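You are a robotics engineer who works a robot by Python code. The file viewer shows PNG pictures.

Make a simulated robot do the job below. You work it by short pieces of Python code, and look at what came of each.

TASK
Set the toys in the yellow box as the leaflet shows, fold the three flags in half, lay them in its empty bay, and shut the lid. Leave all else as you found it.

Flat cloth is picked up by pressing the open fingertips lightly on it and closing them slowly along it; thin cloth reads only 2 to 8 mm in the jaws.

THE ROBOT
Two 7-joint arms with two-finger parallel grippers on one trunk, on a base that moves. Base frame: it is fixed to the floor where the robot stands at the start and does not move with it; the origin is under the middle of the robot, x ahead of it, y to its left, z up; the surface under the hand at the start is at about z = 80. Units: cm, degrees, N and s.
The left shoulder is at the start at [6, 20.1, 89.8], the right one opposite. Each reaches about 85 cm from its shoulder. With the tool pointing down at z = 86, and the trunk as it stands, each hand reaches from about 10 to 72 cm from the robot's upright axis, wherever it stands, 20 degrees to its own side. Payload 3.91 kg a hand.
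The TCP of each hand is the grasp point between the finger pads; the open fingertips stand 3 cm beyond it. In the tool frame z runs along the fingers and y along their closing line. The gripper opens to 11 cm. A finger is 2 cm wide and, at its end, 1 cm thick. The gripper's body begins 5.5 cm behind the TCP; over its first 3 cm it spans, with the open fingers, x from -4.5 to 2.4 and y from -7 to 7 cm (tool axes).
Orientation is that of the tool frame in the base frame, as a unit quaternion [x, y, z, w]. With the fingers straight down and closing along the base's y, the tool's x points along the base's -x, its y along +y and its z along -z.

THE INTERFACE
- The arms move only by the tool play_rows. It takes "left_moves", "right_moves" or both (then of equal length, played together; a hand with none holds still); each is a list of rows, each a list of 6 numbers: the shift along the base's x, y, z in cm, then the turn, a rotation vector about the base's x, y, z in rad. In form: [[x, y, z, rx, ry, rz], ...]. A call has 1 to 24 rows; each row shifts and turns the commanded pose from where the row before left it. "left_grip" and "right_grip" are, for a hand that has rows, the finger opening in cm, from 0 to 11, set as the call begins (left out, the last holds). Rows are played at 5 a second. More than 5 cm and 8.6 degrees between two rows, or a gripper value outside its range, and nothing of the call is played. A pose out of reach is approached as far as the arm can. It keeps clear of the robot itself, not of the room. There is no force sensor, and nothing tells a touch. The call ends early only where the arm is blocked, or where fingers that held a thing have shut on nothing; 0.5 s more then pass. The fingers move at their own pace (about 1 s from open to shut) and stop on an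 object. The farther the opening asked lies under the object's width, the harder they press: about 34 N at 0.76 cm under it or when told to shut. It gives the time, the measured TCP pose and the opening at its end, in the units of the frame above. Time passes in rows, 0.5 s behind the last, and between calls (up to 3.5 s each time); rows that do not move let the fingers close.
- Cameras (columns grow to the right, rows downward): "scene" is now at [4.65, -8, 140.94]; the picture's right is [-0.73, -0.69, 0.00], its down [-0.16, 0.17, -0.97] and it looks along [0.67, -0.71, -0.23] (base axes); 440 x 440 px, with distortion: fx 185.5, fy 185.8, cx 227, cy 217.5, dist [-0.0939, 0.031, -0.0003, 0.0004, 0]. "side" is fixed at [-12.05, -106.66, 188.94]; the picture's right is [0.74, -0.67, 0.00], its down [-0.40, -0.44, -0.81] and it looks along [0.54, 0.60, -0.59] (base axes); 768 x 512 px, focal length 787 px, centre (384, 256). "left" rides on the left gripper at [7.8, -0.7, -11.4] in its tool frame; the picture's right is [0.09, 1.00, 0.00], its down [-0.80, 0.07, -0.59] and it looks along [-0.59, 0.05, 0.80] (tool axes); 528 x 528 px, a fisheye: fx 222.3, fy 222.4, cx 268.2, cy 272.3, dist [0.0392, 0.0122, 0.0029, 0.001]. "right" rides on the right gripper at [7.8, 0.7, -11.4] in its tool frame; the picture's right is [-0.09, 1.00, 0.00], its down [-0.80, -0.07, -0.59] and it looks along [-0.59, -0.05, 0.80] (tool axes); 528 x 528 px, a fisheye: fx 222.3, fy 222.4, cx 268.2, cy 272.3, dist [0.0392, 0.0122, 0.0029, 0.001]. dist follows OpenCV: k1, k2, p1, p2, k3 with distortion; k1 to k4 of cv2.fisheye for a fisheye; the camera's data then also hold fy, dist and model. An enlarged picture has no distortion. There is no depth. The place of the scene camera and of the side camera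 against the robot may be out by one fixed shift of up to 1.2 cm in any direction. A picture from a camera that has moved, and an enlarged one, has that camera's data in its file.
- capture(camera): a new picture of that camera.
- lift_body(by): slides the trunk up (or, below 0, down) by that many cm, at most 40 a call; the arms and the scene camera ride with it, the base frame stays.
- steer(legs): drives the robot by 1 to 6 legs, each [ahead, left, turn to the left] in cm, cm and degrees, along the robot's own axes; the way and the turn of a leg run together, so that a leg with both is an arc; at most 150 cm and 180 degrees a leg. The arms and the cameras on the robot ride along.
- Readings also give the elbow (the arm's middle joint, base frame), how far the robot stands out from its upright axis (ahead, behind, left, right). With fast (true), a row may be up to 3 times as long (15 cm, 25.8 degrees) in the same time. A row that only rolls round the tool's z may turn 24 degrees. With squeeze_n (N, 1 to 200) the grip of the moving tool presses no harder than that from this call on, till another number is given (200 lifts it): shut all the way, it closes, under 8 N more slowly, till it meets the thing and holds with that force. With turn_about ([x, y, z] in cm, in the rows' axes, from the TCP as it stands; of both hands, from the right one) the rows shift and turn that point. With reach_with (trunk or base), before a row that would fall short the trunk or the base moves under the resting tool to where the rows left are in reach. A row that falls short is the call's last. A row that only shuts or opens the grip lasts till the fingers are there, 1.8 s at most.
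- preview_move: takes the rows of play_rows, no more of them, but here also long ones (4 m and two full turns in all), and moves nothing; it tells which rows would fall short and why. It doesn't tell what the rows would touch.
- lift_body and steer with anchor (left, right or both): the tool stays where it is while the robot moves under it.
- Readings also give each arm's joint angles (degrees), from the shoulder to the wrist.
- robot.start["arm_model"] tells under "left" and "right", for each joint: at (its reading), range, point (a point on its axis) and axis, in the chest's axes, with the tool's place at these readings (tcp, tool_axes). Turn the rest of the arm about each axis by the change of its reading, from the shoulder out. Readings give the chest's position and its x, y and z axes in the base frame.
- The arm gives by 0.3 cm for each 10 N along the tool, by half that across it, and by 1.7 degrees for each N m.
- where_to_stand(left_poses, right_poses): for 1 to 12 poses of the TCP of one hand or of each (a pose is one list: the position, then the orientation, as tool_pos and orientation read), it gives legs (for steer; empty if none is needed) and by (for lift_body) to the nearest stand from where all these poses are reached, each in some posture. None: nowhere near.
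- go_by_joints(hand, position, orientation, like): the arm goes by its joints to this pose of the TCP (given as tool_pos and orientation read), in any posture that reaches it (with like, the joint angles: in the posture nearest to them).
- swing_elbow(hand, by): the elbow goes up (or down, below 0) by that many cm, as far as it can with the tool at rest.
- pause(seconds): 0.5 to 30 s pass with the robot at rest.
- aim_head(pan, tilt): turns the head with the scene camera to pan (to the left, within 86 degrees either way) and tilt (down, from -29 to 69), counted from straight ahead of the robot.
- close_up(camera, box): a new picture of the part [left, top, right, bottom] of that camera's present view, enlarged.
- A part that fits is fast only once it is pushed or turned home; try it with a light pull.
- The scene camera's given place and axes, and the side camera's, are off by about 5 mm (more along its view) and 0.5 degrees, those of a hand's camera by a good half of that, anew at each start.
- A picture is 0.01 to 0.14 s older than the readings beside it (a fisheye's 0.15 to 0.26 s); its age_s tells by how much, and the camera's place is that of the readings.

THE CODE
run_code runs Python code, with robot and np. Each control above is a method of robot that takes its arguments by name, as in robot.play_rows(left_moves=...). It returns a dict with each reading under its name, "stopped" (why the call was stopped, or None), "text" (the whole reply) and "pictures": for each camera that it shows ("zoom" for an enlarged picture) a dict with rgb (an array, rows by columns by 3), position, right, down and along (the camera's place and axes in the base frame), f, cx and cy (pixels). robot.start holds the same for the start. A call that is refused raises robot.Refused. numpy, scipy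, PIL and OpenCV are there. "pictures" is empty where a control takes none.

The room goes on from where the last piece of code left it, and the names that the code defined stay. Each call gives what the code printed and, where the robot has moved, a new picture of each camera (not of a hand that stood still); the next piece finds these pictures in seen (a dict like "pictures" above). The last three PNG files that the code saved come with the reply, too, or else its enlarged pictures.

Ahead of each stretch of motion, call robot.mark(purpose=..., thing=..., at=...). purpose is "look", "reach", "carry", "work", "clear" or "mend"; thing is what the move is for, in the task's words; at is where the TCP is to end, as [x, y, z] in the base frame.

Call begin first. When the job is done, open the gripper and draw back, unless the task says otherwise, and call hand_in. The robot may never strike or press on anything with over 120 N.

Request:
begin()

```text
The code runs in /workdir/runs/start0.
clock: 0.0
left_tool_pos: [37.72, -0.7, 114.67]
left_orientation: [0.0, 1.0, 0.001, 0.0]
left_opening: 11.0
left_joint angles: [-53.2, 29.6, -10.4, 49.3, -10.3, 115.1, 40.2]
left_elbow: [16.0, 17.6, 122.0]
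right_tool_pos: [36.74, -38.32, 111.68]
right_orientation: [0.001, 1.0, 0.001, 0.0]
right_opening: 11.0
right_joint angles: [21.3, 3.6, 18.5, 63.3, -22.6, 110.6, -11.4]
right_elbow: [8.0, -32.4, 121.2]
trunk travel left (down, up): [-34.2, 24.8]
robot x, y, heading: [-0.09, 0.13, 0.2]
stands out: [43.0, 29.0, 30.0, 45.0]
chest position: [0.12, -0.08, 89.79]
chest axes: [[1.0, 0.0, -0.0013], [0.0, 1.0, 0.0009], [0.0013, -0.0009, 1.0]]
head pan, tilt: [-46.5, 13.3]
at 0 s; pictures: scene, right, left, side
```

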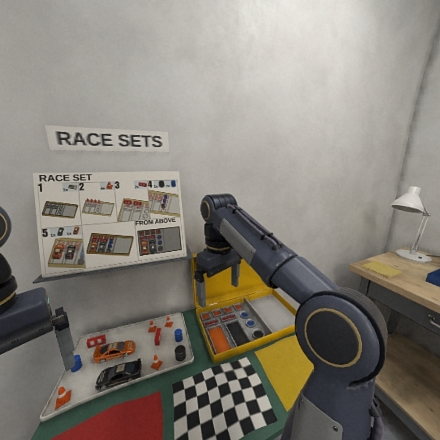

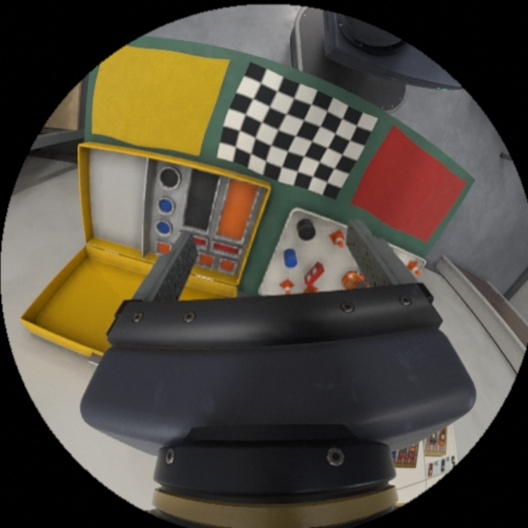

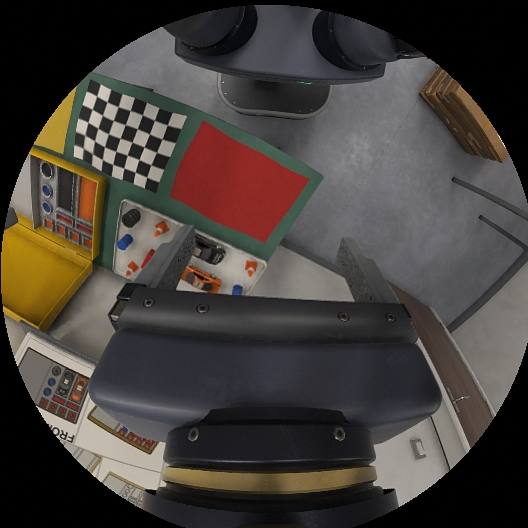

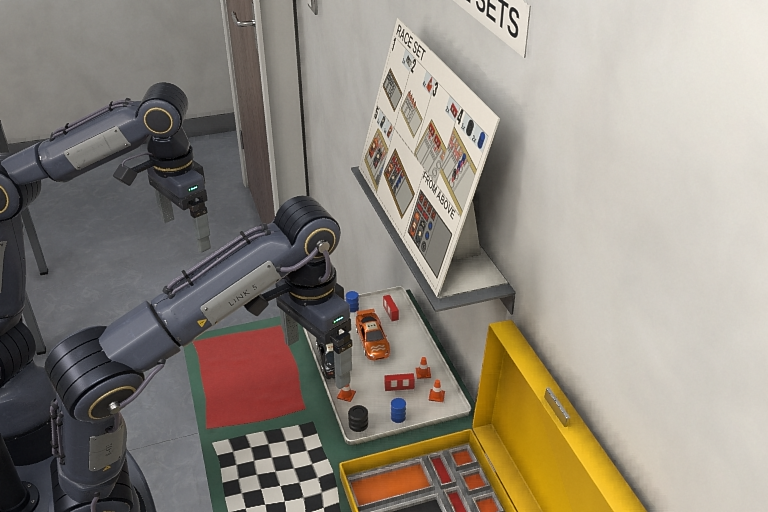

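```python
from PIL import Image
import cv2
def save(p,name):
    Image.fromarray(p['rgb']).save(name)
def cu(cam,box,name=None):
    r=robot.close_up(camera=cam,box=box)
    p=r['pictures']['zoom']
    if name: save(p,name)
    return p
a=cu('scene',[25,165,195,285],'a.png')
b=cu('side',[350,10,510,310],'b.png')
c=cu('scene',[30,270,320,440],'c.png')
print({k:v for k,v in a.items() if k!='rgb'},a['rgb'].shape)
print(robot.start.keys())
print({k:v for k,v in robot.start['pictures']['right'].items() if k!='rgb'})
print(robot.start['arm_model'])
```

```text
{'position': array([  4.65,  -8.  , 140.94]), 'right': array([-7.257e-01, -6.880e-01,  3.000e-04]), 'down': array([-0.1596,  0.1679, -0.9728]), 'along': array([ 0.6692, -0.706 , -0.2317]), 'f': 439.4, 'cx': 515.9, 'cy': 200.5, 'age_s': 0.042} (440, 440, 3)
dict_keys(['stopped', 'text', 'clock', 'left_tool_pos', 'left_orientation', 'left_opening', 'left_joint angles', 'left_elbow', 'right_tool_pos', 'right_orientation', 'right_opening', 'right_joint angles', 'right_elbow', 'trunk travel left (down, up)', 'robot x, y, heading', 'stands out', 'chest position', 'chest axes', 'head pan, tilt', 'pictures', 'arm_model'])
{'position': array([ 29.03, -37.68, 123.  ]), 'right': array([0.0885, 0.9961, 0.0019]), 'down': array([ 0.8007, -0.0724,  0.5948]), 'along': array([ 0.5926, -0.0511, -0.8039]), 'f': 222.3, 'cx': 268.2, 'cy': 272.3, 'fy': 222.4, 'dist': array([0.0392, 0.0122, 0.0029, 0.001 ]), 'model': 'fisheye', 'age_s': 0.233}
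{'left': {'at': [-53.21, 29.63, -10.38, 49.33, -10.34, 115.11, 40.22], 'range': [[-129.0, 129.0], [-84.0, 118.0], [-147.0, 147.0], [2.0, 152.0], [-164.0, 164.0], [-115.0, 115.0], [-172.0, 172.0]], 'point': [[5.9, 14.69, -15.1], [5.88, 20.22, 0.01], [8.87, 19.48, 9.67], [15.85, 17.76, 32.22], [22.74, 11.92, 36.47], [37.38, -0.5, 45.5], [37.4, -0.5, 38.5]], 'axis': [[-0.0012, 0.3438, 0.9391], [0.8011, 0.5624, -0.2048], [-0.2948, 0.0729, -0.9528], [0.6941, 0.7016, -0.1611], [-0.6902, 0.5851, -0.4257], [0.6461, 0.7632, 0.0014], [-0.002, -0.0002, 1.0]], 'slides': [False, False, False, False, False, False, False], 'tcp': [37.42, -0.49, 25.0], 'tool_axes': [[-1.0, 0.0005, -0.002], [0.0005, 1.0, 0.0002], [0.002, 0.0002, -1.0]]}, 'right': {'at': [21.32, 3.57, 18.5, 63.26, -22.64, 110.65, -11.38], 'range': [[-129.0, 129.0], [-84.0, 118.0], [-147.0, 147.0], [2.0, 152.0], [-164.0, 164.0], [-115.0, 115.0], [-172.0, 172.0]], 'point': [[5.9, -14.55, -15.08], [5.88, -20.06, 0.05], [6.46, -23.74, 9.48], [7.8, -32.32, 31.49], [16.95, -34.17, 35.04], [36.39, -38.11, 42.58], [36.41, -38.11, 35.58]], 'axis': [[0.0012, 0.342, -0.9397], [0.3632, 0.8754, 0.3191], [0.0568, -0.3627, 0.9302], [0.0492, 0.9316, 0.3602], [0.9161, -0.1858, 0.3553], [0.1986, 0.9801, 0.0004], [0.0029, -0.0002, -1.0]], 'slides': [False, False, False, False, False, False, False], 'tcp': [36.45, -38.12, 22.08], 'tool_axes': [[-1.0, 0.0014, -0.0029], [0.0014, 1.0, -0.0002], [0.0029, -0.0002, -1.0]]}}
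at 0 s; pictures: a.png, b.png, c.png
```

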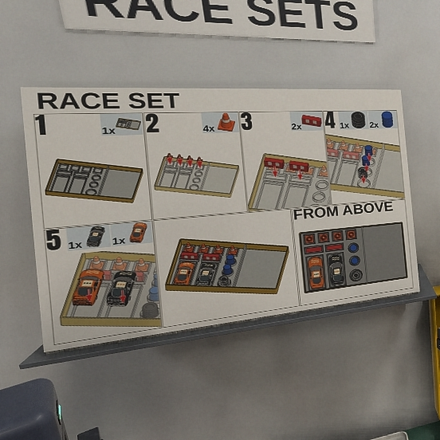

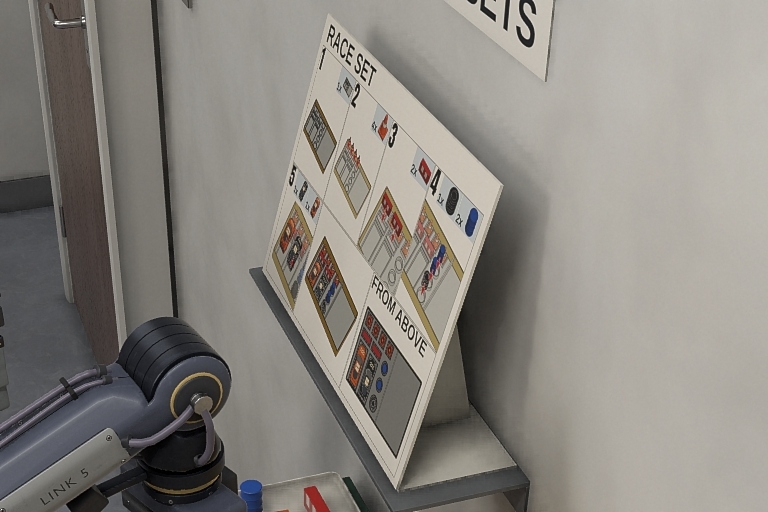

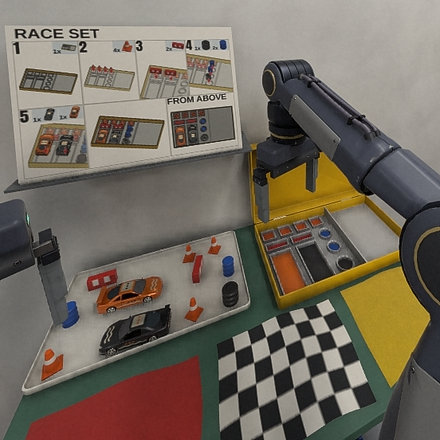

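```python
def up(p,name,s=2):
    im=Image.fromarray(p['rgb']); im=im.resize((im.width*s,im.height*s),Image.LANCZOS); im.save(name)
a=cu('scene',[133,213,187,263]);up(a,'a.png')
b=cu('scene',[33,222,93,277]);up(b,'b.png')
c=cu('scene',[110,175,185,230]);up(c,'c.png')
```

```text
at 0 s; pictures: a.png, b.png, c.png
```

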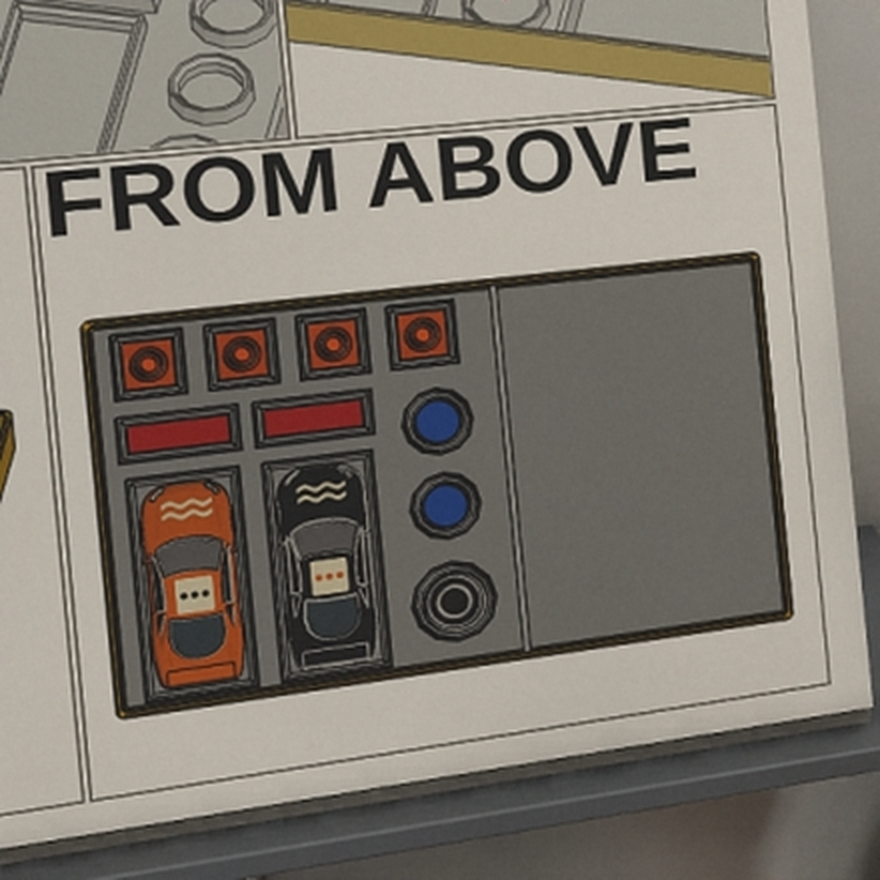

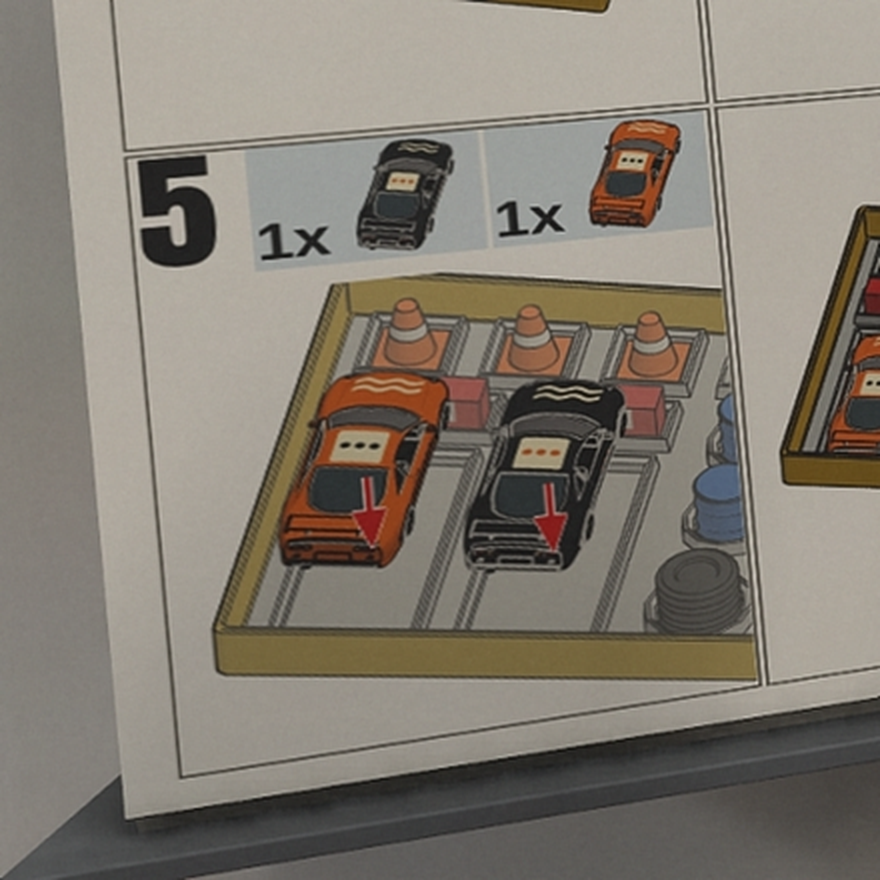

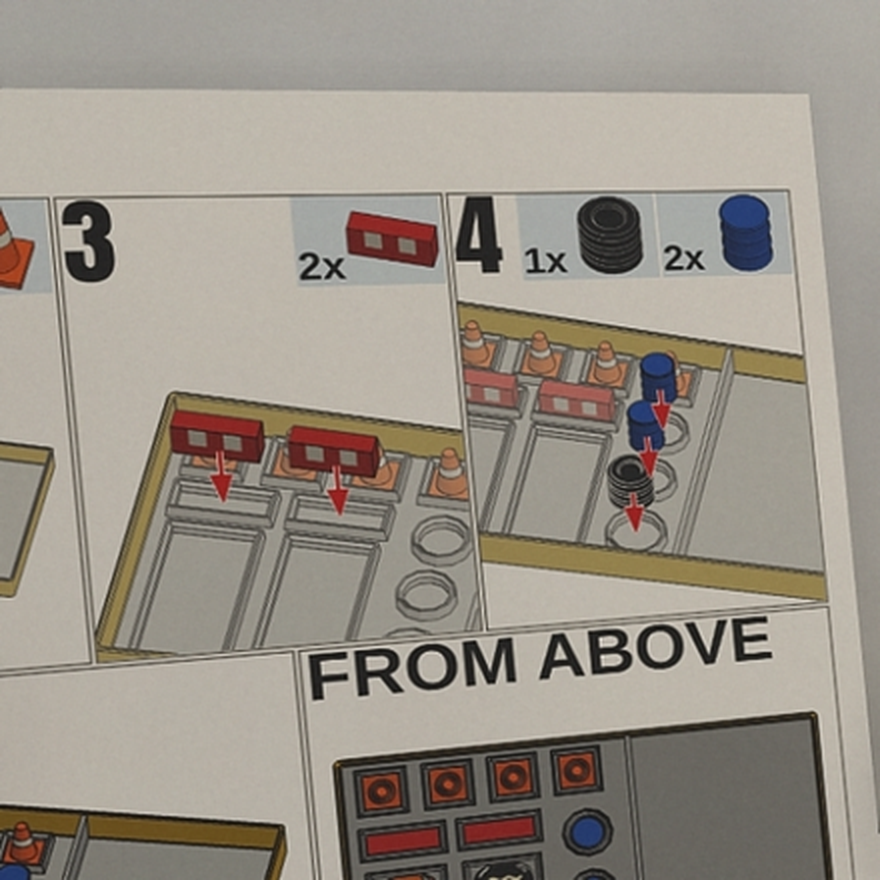

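```python
a=cu('scene',[33,175,120,230]);up(a,'a.png')
b=cu('scene',[82,222,140,277]);up(b,'b.png')
c=cu('side',[395,175,465,275]);up(c,'c.png')
```

```text
at 0 s; pictures: a.png, b.png, c.png
```

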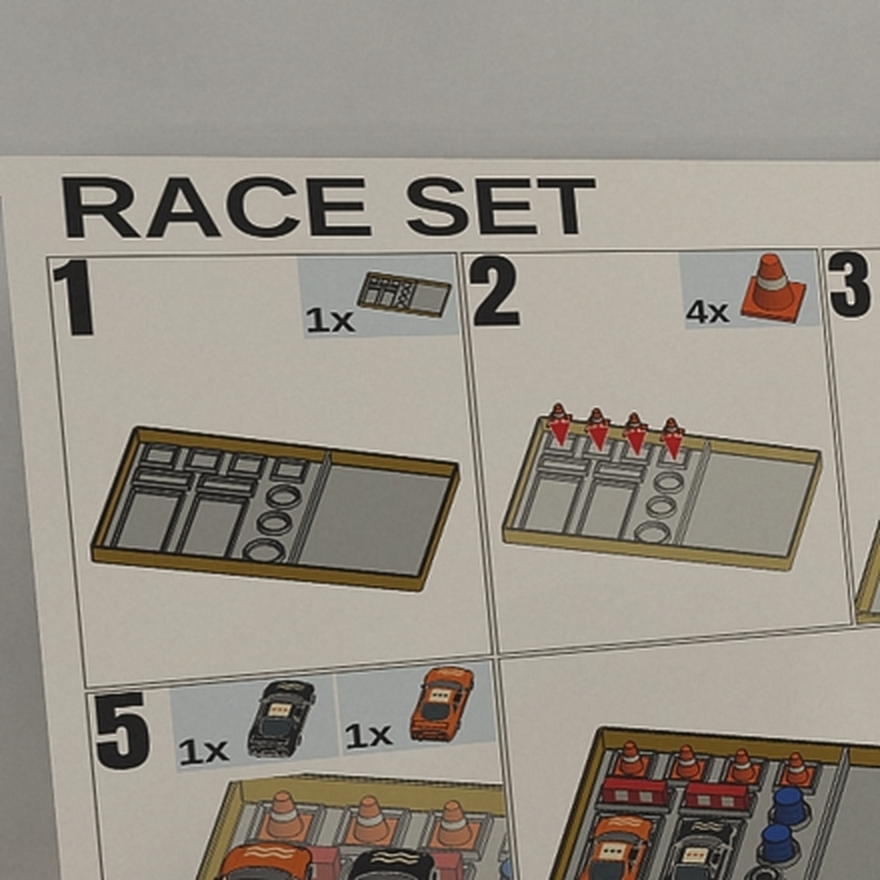

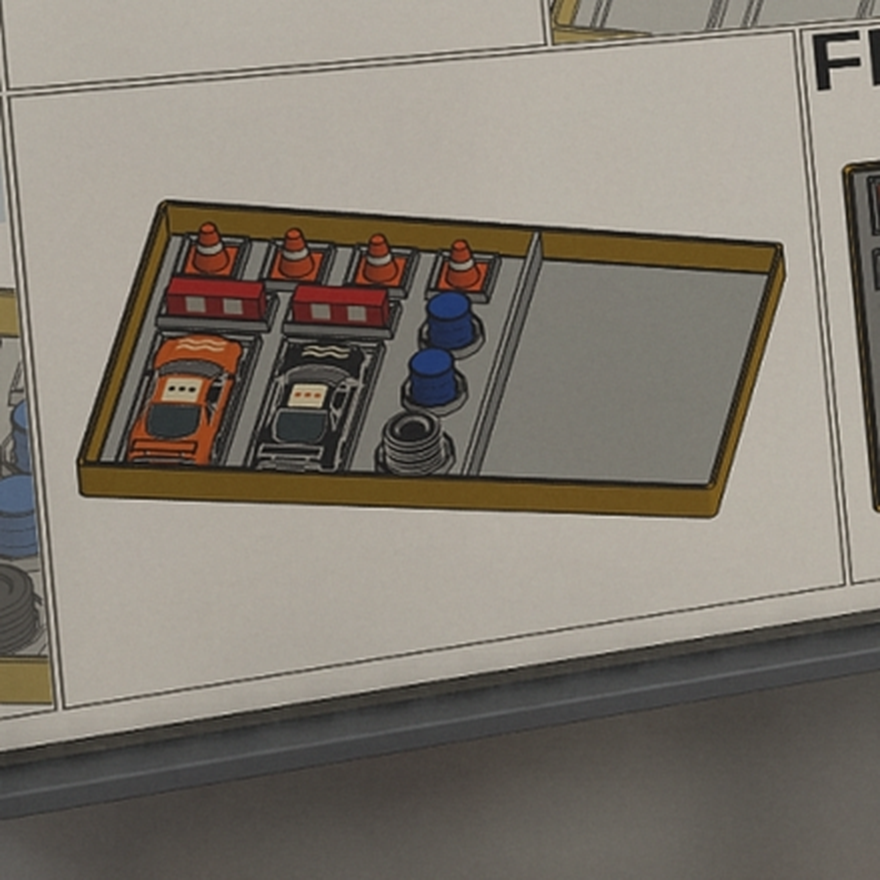

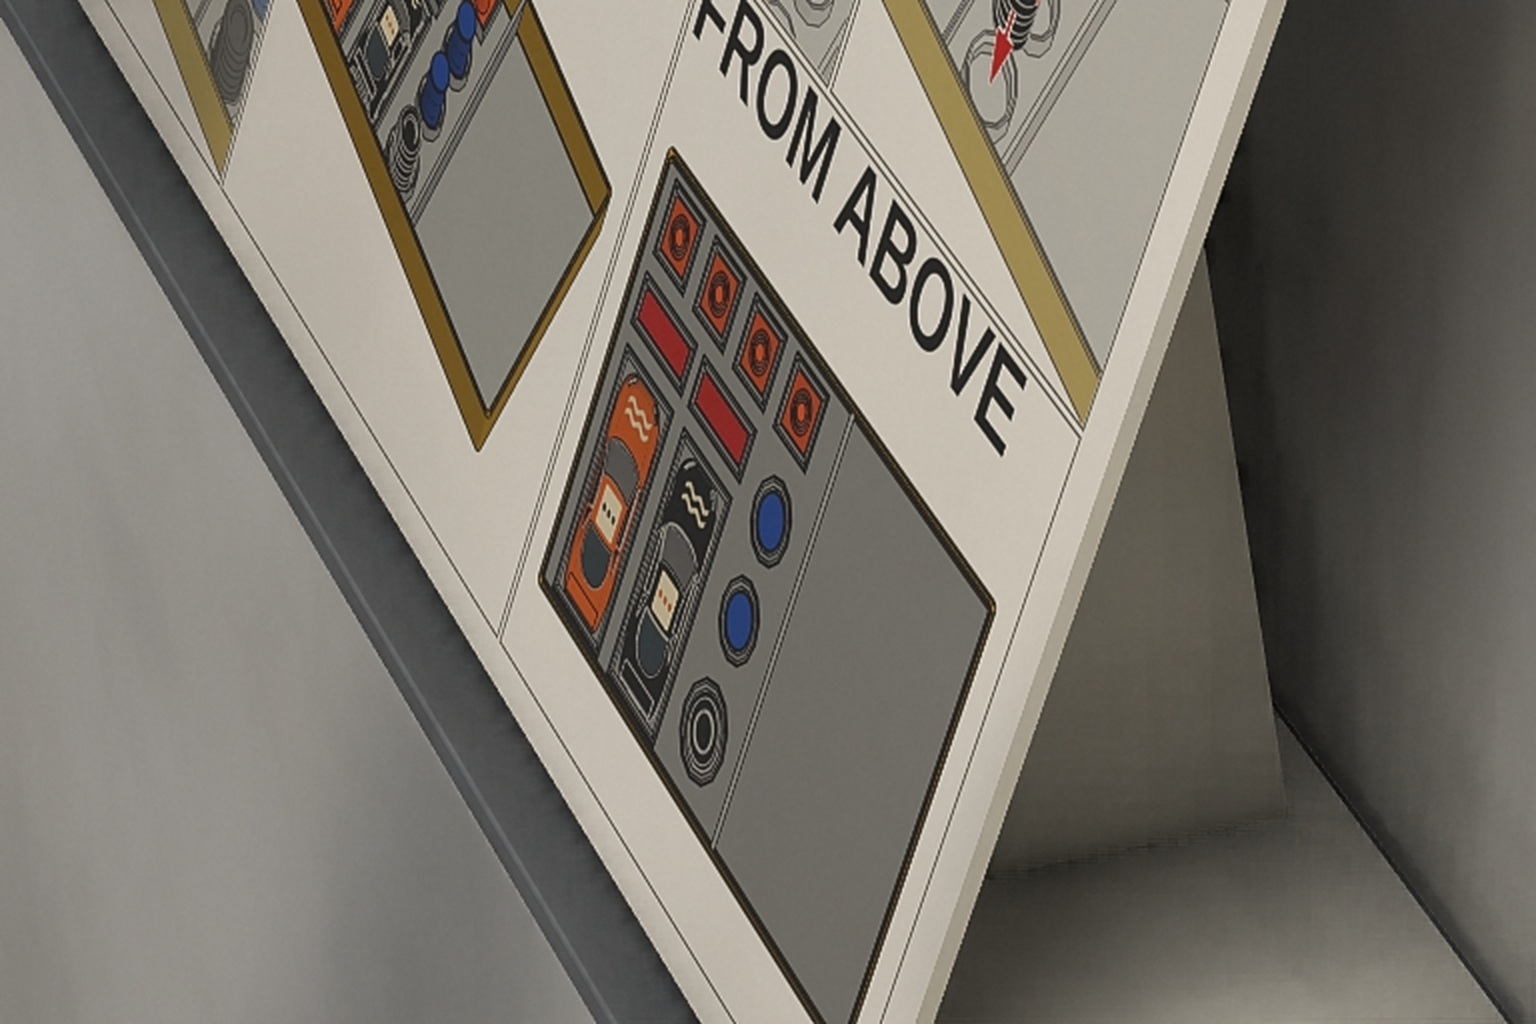

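```python
a=cu('scene',[35,300,205,430]);up(a,'a.png')
b=cu('scene',[185,260,315,375]);up(b,'b.png')
c=cu('side',[290,275,500,455]);up(c,'c.png')
```

```text
at 0 s; pictures: a.png, b.png, c.png
```

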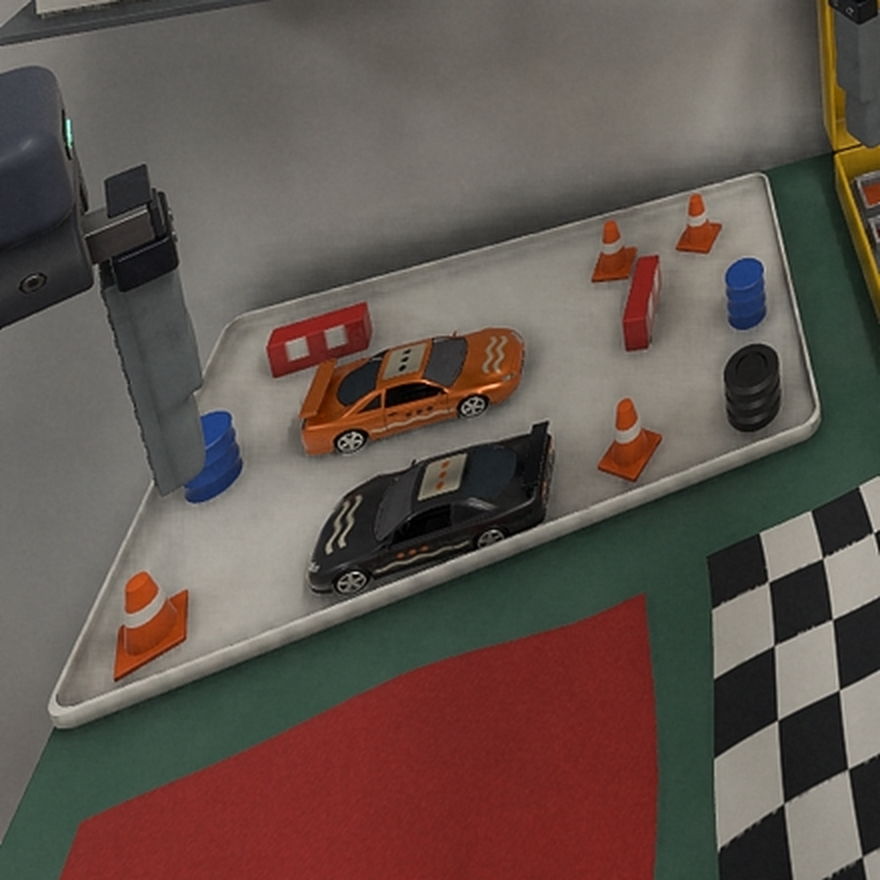

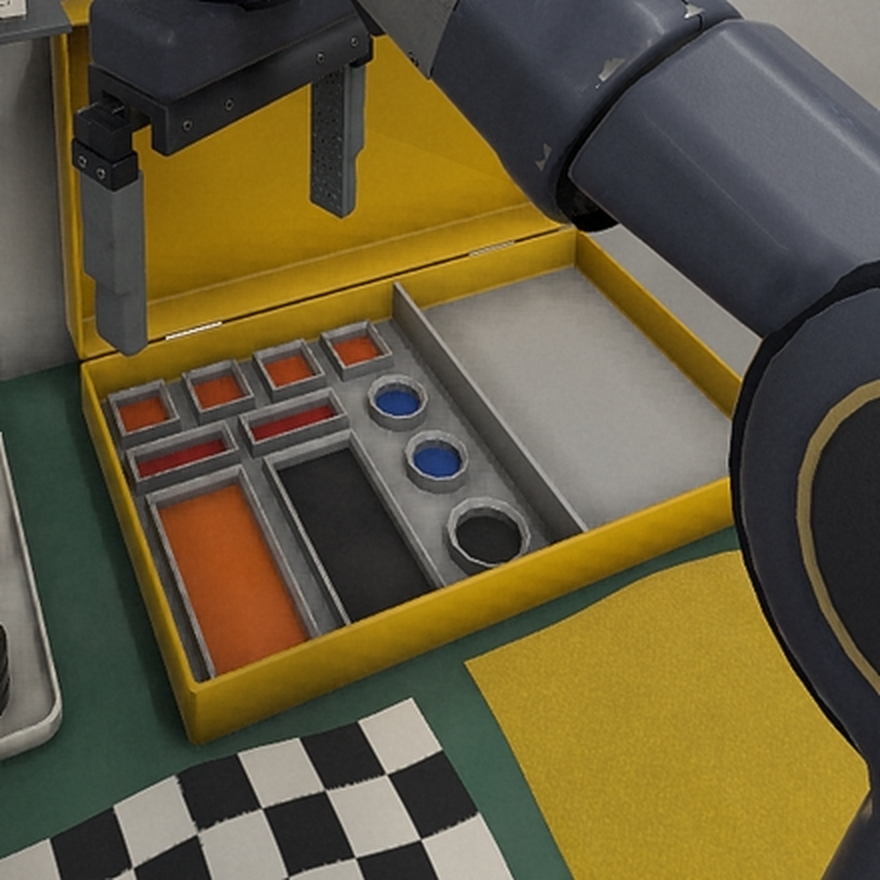

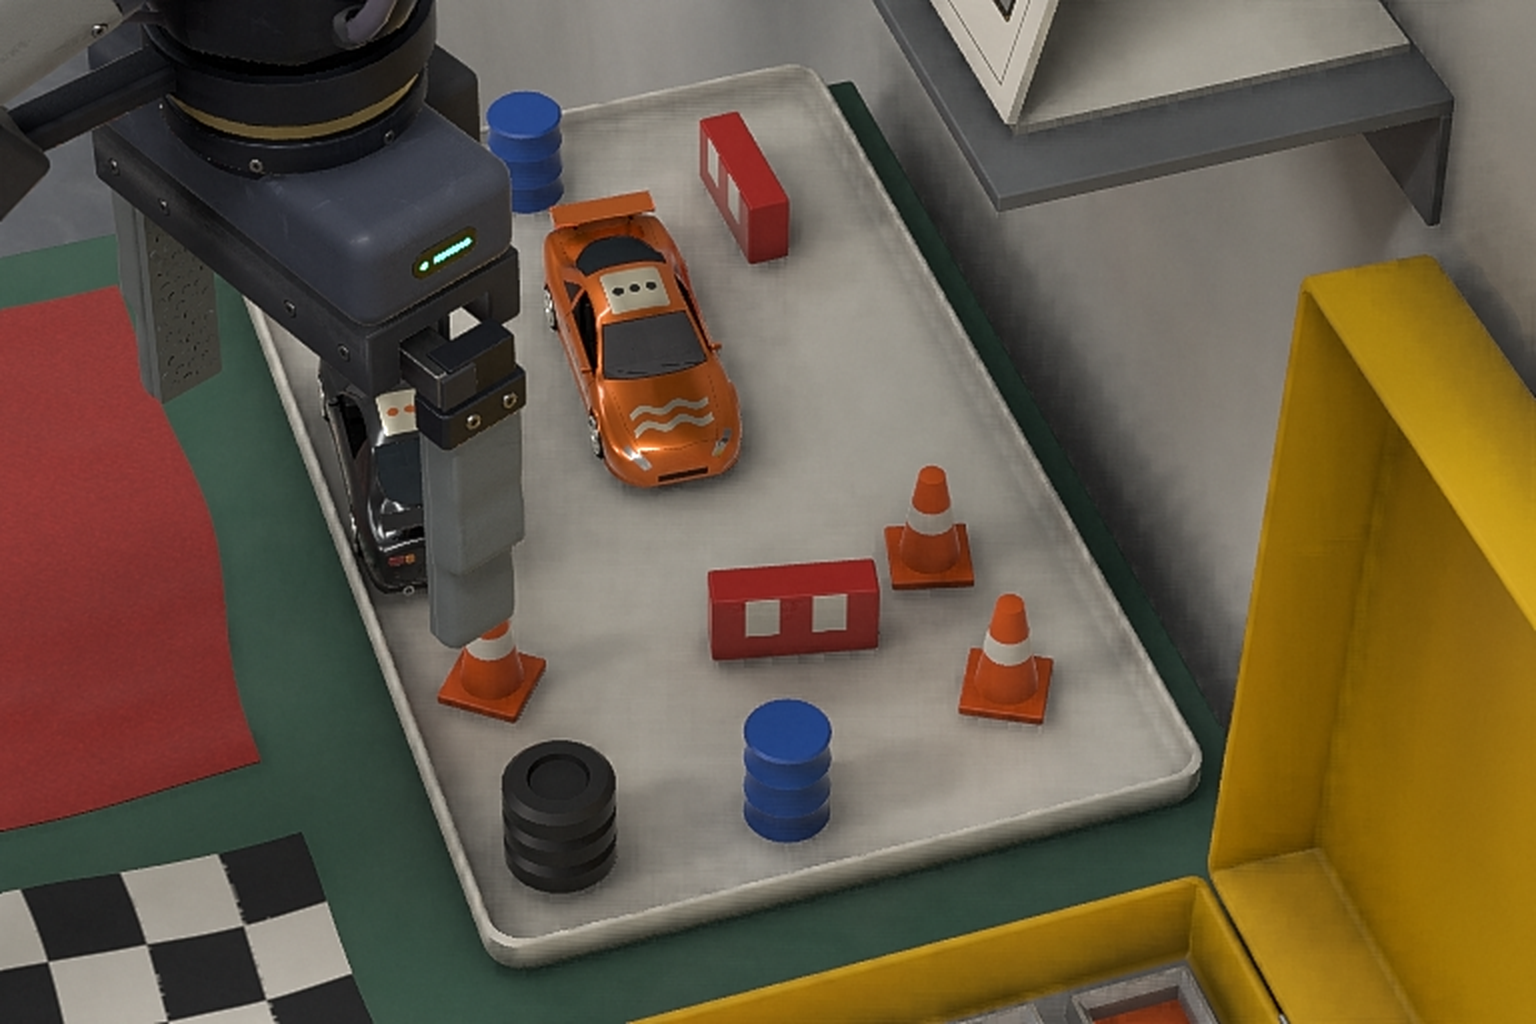

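```python
from scipy.spatial.transform import Rotation as Rot
def camR(p):
    M=np.array([p['right'],p['down'],p['along']],float)
    U,S,Vt=np.linalg.svd(M); return U@Vt
def proj(p,P):
    P=np.asarray(P,float); sh=P.shape[:-1]
    X=(P.reshape(-1,3)-p['position'])@camR(p).T
    x=X[:,0]/X[:,2]; y=X[:,1]/X[:,2]
    fx=p['f']; fy=p.get('fy',fx); d=p.get('dist',None)
    if d is not None and p.get('model')=='fisheye':
        r=np.hypot(X[:,0],X[:,1])+1e-12; th=np.arctan2(r,X[:,2])
        td=th*(1+d[0]*th**2+d[1]*th**4+d[2]*th**6+d[3]*th**8)
        x=X[:,0]/r*td; y=X[:,1]/r*td
    elif d is not None:
        r2=x*x+y*y; k=1+d[0]*r2+d[1]*r2**2+d[4]*r2**3
        x,y=x*k+2*d[2]*x*y+d[3]*(r2+2*x*x), y*k+d[2]*(r2+2*y*y)+2*d[3]*x*y
    u=np.stack([fx*x+p['cx'],fy*y+p['cy']],-1)
    if p.get('model')!='fisheye': u[X[:,2]<=0]=-1e4
    return u.reshape(sh+(2,))
def ray(p,uv):
    fx=p['f']; fy=p.get('fy',fx); d=p.get('dist',None)
    x=(uv[0]-p['cx'])/fx; y=(uv[1]-p['cy'])/fy
    if d is not None and p.get('model')=='fisheye':
        td=np.hypot(x,y)+1e-12; th=td
        for i in range(30): th=td/(1+d[0]*th**2+d[1]*th**4+d[2]*th**6+d[3]*th**8)
        v=np.array([x/td*np.sin(th),y/td*np.sin(th),np.cos(th)])
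    elif d is not None:
        q=cv2.undistortPointsIter(np.array([[uv]],float),np.array([[fx,0,p['cx']],[0,fy,p['cy']],[0,0,1]]),np.array(d,float),None,None,(3,100,1e-9))[0,0]
        v=np.array([q[0],q[1],1])
    else: v=np.array([x,y,1])
    v=camR(p).T@v
    return v/np.linalg.norm(v)
def hit(p,uv,z):
    v=ray(p,uv); o=np.array(p['position'],float); return o+v*(z-o[2])/v[2]
def tri(obs):
    A=np.zeros((3,3));b=np.zeros(3)
    for p,uv in obs:
        v=ray(p,uv);M=np.eye(3)-np.outer(v,v);A+=M;b+=M@np.array(p['position'],float)
    X=np.linalg.solve(A,b)
    return X,[round(float(np.linalg.norm(np.cross(X-p['position'],ray(p,uv)))),2) for p,uv in obs]
def ortho(p,z,x0,x1,y0,y1,s=10,grid=5,name=None):
    # image up = +x, image left = +y
    H=int((x1-x0)*s);W=int((y1-y0)*s)
    xs=x1-(np.arange(H)+.5)/s; ys=y1-(np.arange(W)+.5)/s
    P=np.stack([np.repeat(xs[:,None],W,1),np.repeat(ys[None],H,0),np.full((H,W),z)],-1)
    u=proj(p,P).astype(np.float32)
    im=cv2.remap(p['rgb'],u[...,0],u[...,1],cv2.INTER_CUBIC)
    if grid:
        ov=im.copy()
        for x in np.arange(np.ceil(x0/grid)*grid,x1,grid):
            r=int((x1-x)*s);cv2.line(ov,(0,r),(W,r),(0,255,255),1);cv2.putText(im,'%g'%x,(2,r-2),0,.45,(255,0,255),1);cv2.putText(ov,'%g'%x,(2,r-2),0,.45,(255,0,255),1)
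        for y in np.arange(np.ceil(y0/grid)*grid,y1,grid):
            c=int((y1-y)*s);cv2.line(ov,(c,0),(c,H),(0,255,255),1);cv2.putText(im,'%g'%y,(c+2,12),0,.45,(255,0,255),1);cv2.putText(ov,'%g'%y,(c+2,12),0,.45,(255,0,255),1)
        im=cv2.addWeighted(im,.7,ov,.3,0)
    if name: Image.fromarray(im).save(name)
    return im
S0=robot.start['pictures']
ortho(S0['right'],80,0,80,-95,15,10,name='a.png')
ortho(S0['side'],80,0,80,-95,15,10,name='b.png')
ortho(S0['scene'],80,0,80,-95,15,10,name='c.png')
```

```text
at 0 s; pictures: a.png, b.png, c.png
```

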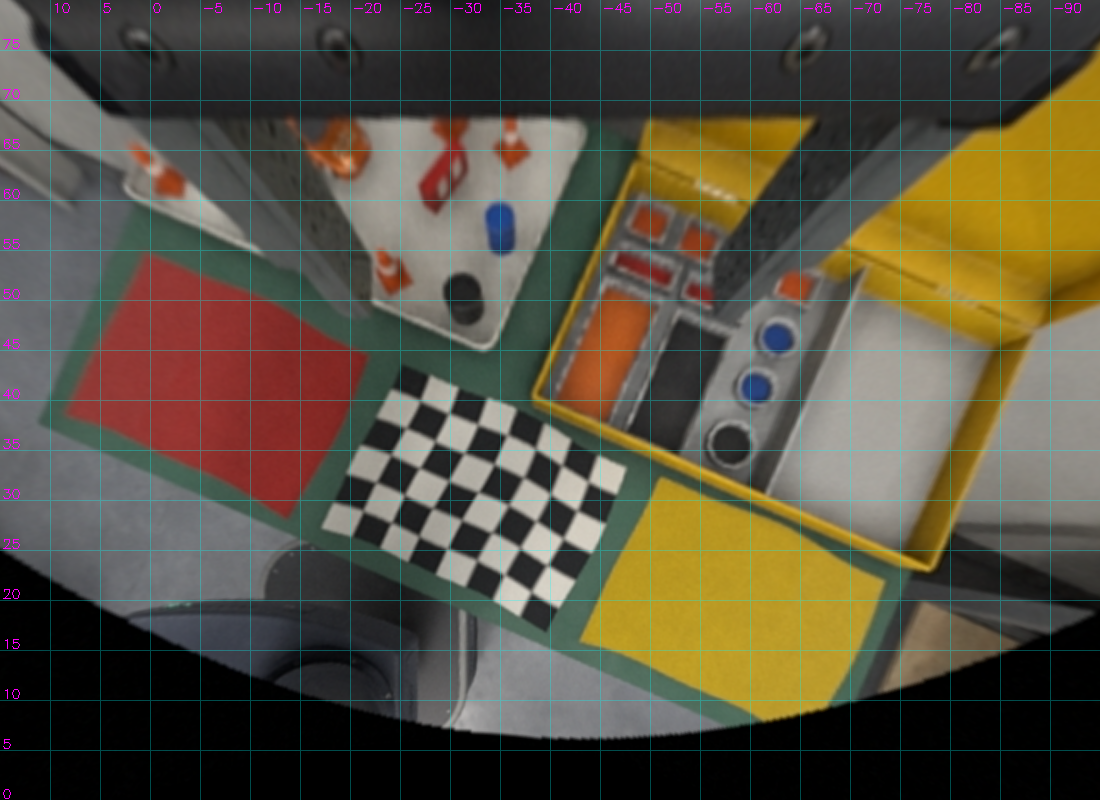

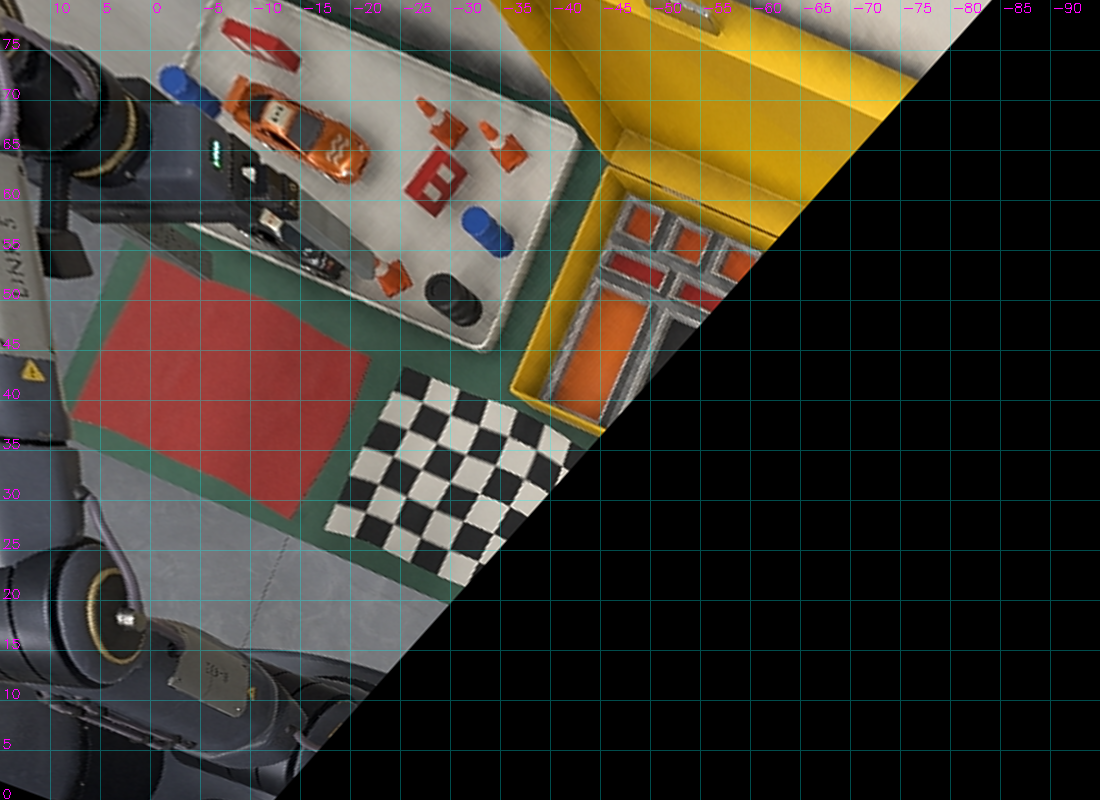

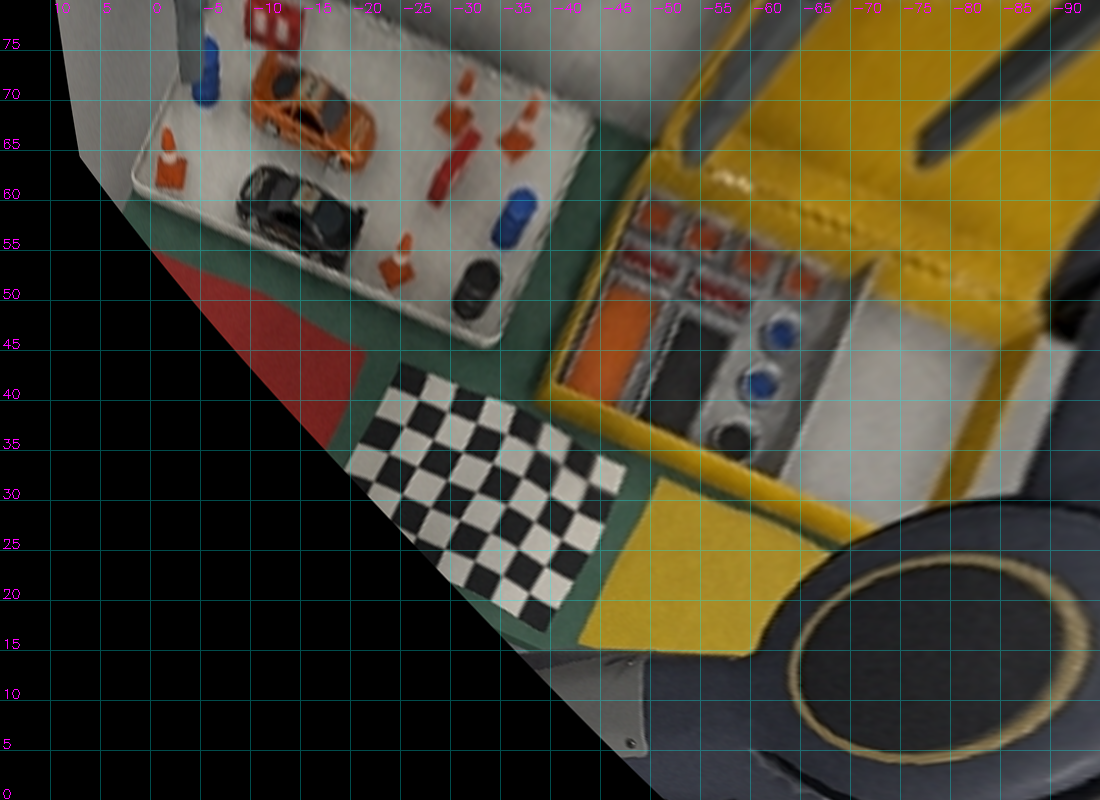

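```python
PHI=np.radians(-23.3)
RT=Rot.from_euler('z',PHI).as_matrix()   # table -> base
def T2B(P): return np.asarray(P,float)@RT.T
def B2T(P): return np.asarray(P,float)@RT
def full(cam):
    return robot.capture(camera=cam)['pictures'][cam]
def zoomat(cam,Pt,half,pf=None):
    # Pt table coords; half in px of the full picture
    if pf is None: pf=full(cam)
    uv=proj(pf,T2B(Pt)); H,W=pf['rgb'].shape[:2]
    hx=half*W/H
    c0=min(max(uv[0],hx),W-hx); c1=min(max(uv[1],half),H-half)
    return cu(cam,[int(round(c0-hx)),int(round(c1-half)),int(round(c0+hx)),int(round(c1+half))])
def orthoT(ps,z,u0,u1,v0,v1,s=20,grid=2,name=None):
    if isinstance(ps,dict): ps=[ps]
    H=int(round((u1-u0)*s));W=int(round((v1-v0)*s))
    xs=u1-(np.arange(H)+.5)/s; ys=v1-(np.arange(W)+.5)/s
    P=np.stack([np.repeat(xs[:,None],W,1),np.repeat(ys[None],H,0),np.full((H,W),z)],-1)
    im=np.zeros((H,W,3),np.uint8)
    for p in ps:
        u=proj(p,T2B(P)).astype(np.float32)
        h,w=p['rgb'].shape[:2]
        m=(u[...,0]>1)&(u[...,0]<w-2)&(u[...,1]>1)&(u[...,1]<h-2)
        i2=cv2.remap(p['rgb'],u[...,0],u[...,1],cv2.INTER_CUBIC)
        im[m]=i2[m]
    if grid:
        ov=im.copy()
        for x in np.arange(np.ceil(u0/grid)*grid,u1,grid):
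            r=int(round((u1-x)*s));cv2.line(ov,(0,r),(W,r),(0,255,255),1)
            for I in(im,ov):cv2.putText(I,'%g'%x,(2,r-2),0,.45,(255,0,255),1)
        for y in np.arange(np.ceil(v0/grid)*grid,v1,grid):
            c=int(round((v1-y)*s));cv2.line(ov,(c,0),(c,H),(0,255,255),1)
            for I in(im,ov):cv2.putText(I,'%g'%y,(c+2,12),0,.45,(255,0,255),1)
        im=cv2.addWeighted(im,.75,ov,.25,0)
    if name: Image.fromarray(im).save(name)
    return im
def mosaic(cam,pts,half):
    pf=full(cam)
    return [pf]+[zoomat(cam,P,half,pf) for P in pts]
boxpts=[[u,v,80] for u in (55,65,75) for v in(-24,-34,-44,-54,-60)]
M_r0=mosaic('right',boxpts,48)
M_s0=mosaic('scene',boxpts,37)
orthoT(M_r0,80.4,48,82,-66,-16,28,name='a.png')
orthoT(M_s0,80.4,48,82,-66,-16,28,name='b.png')
traypts=[[u,v,80] for u in (57,66,75) for v in(22,13,4,-5,-12)]
M_st=mosaic('scene',traypts,37)
orthoT(M_st,80.4,48,84,-18,30,28,name='c.png')
```

```text
at 0 s; pictures: a.png, b.png, c.png
```

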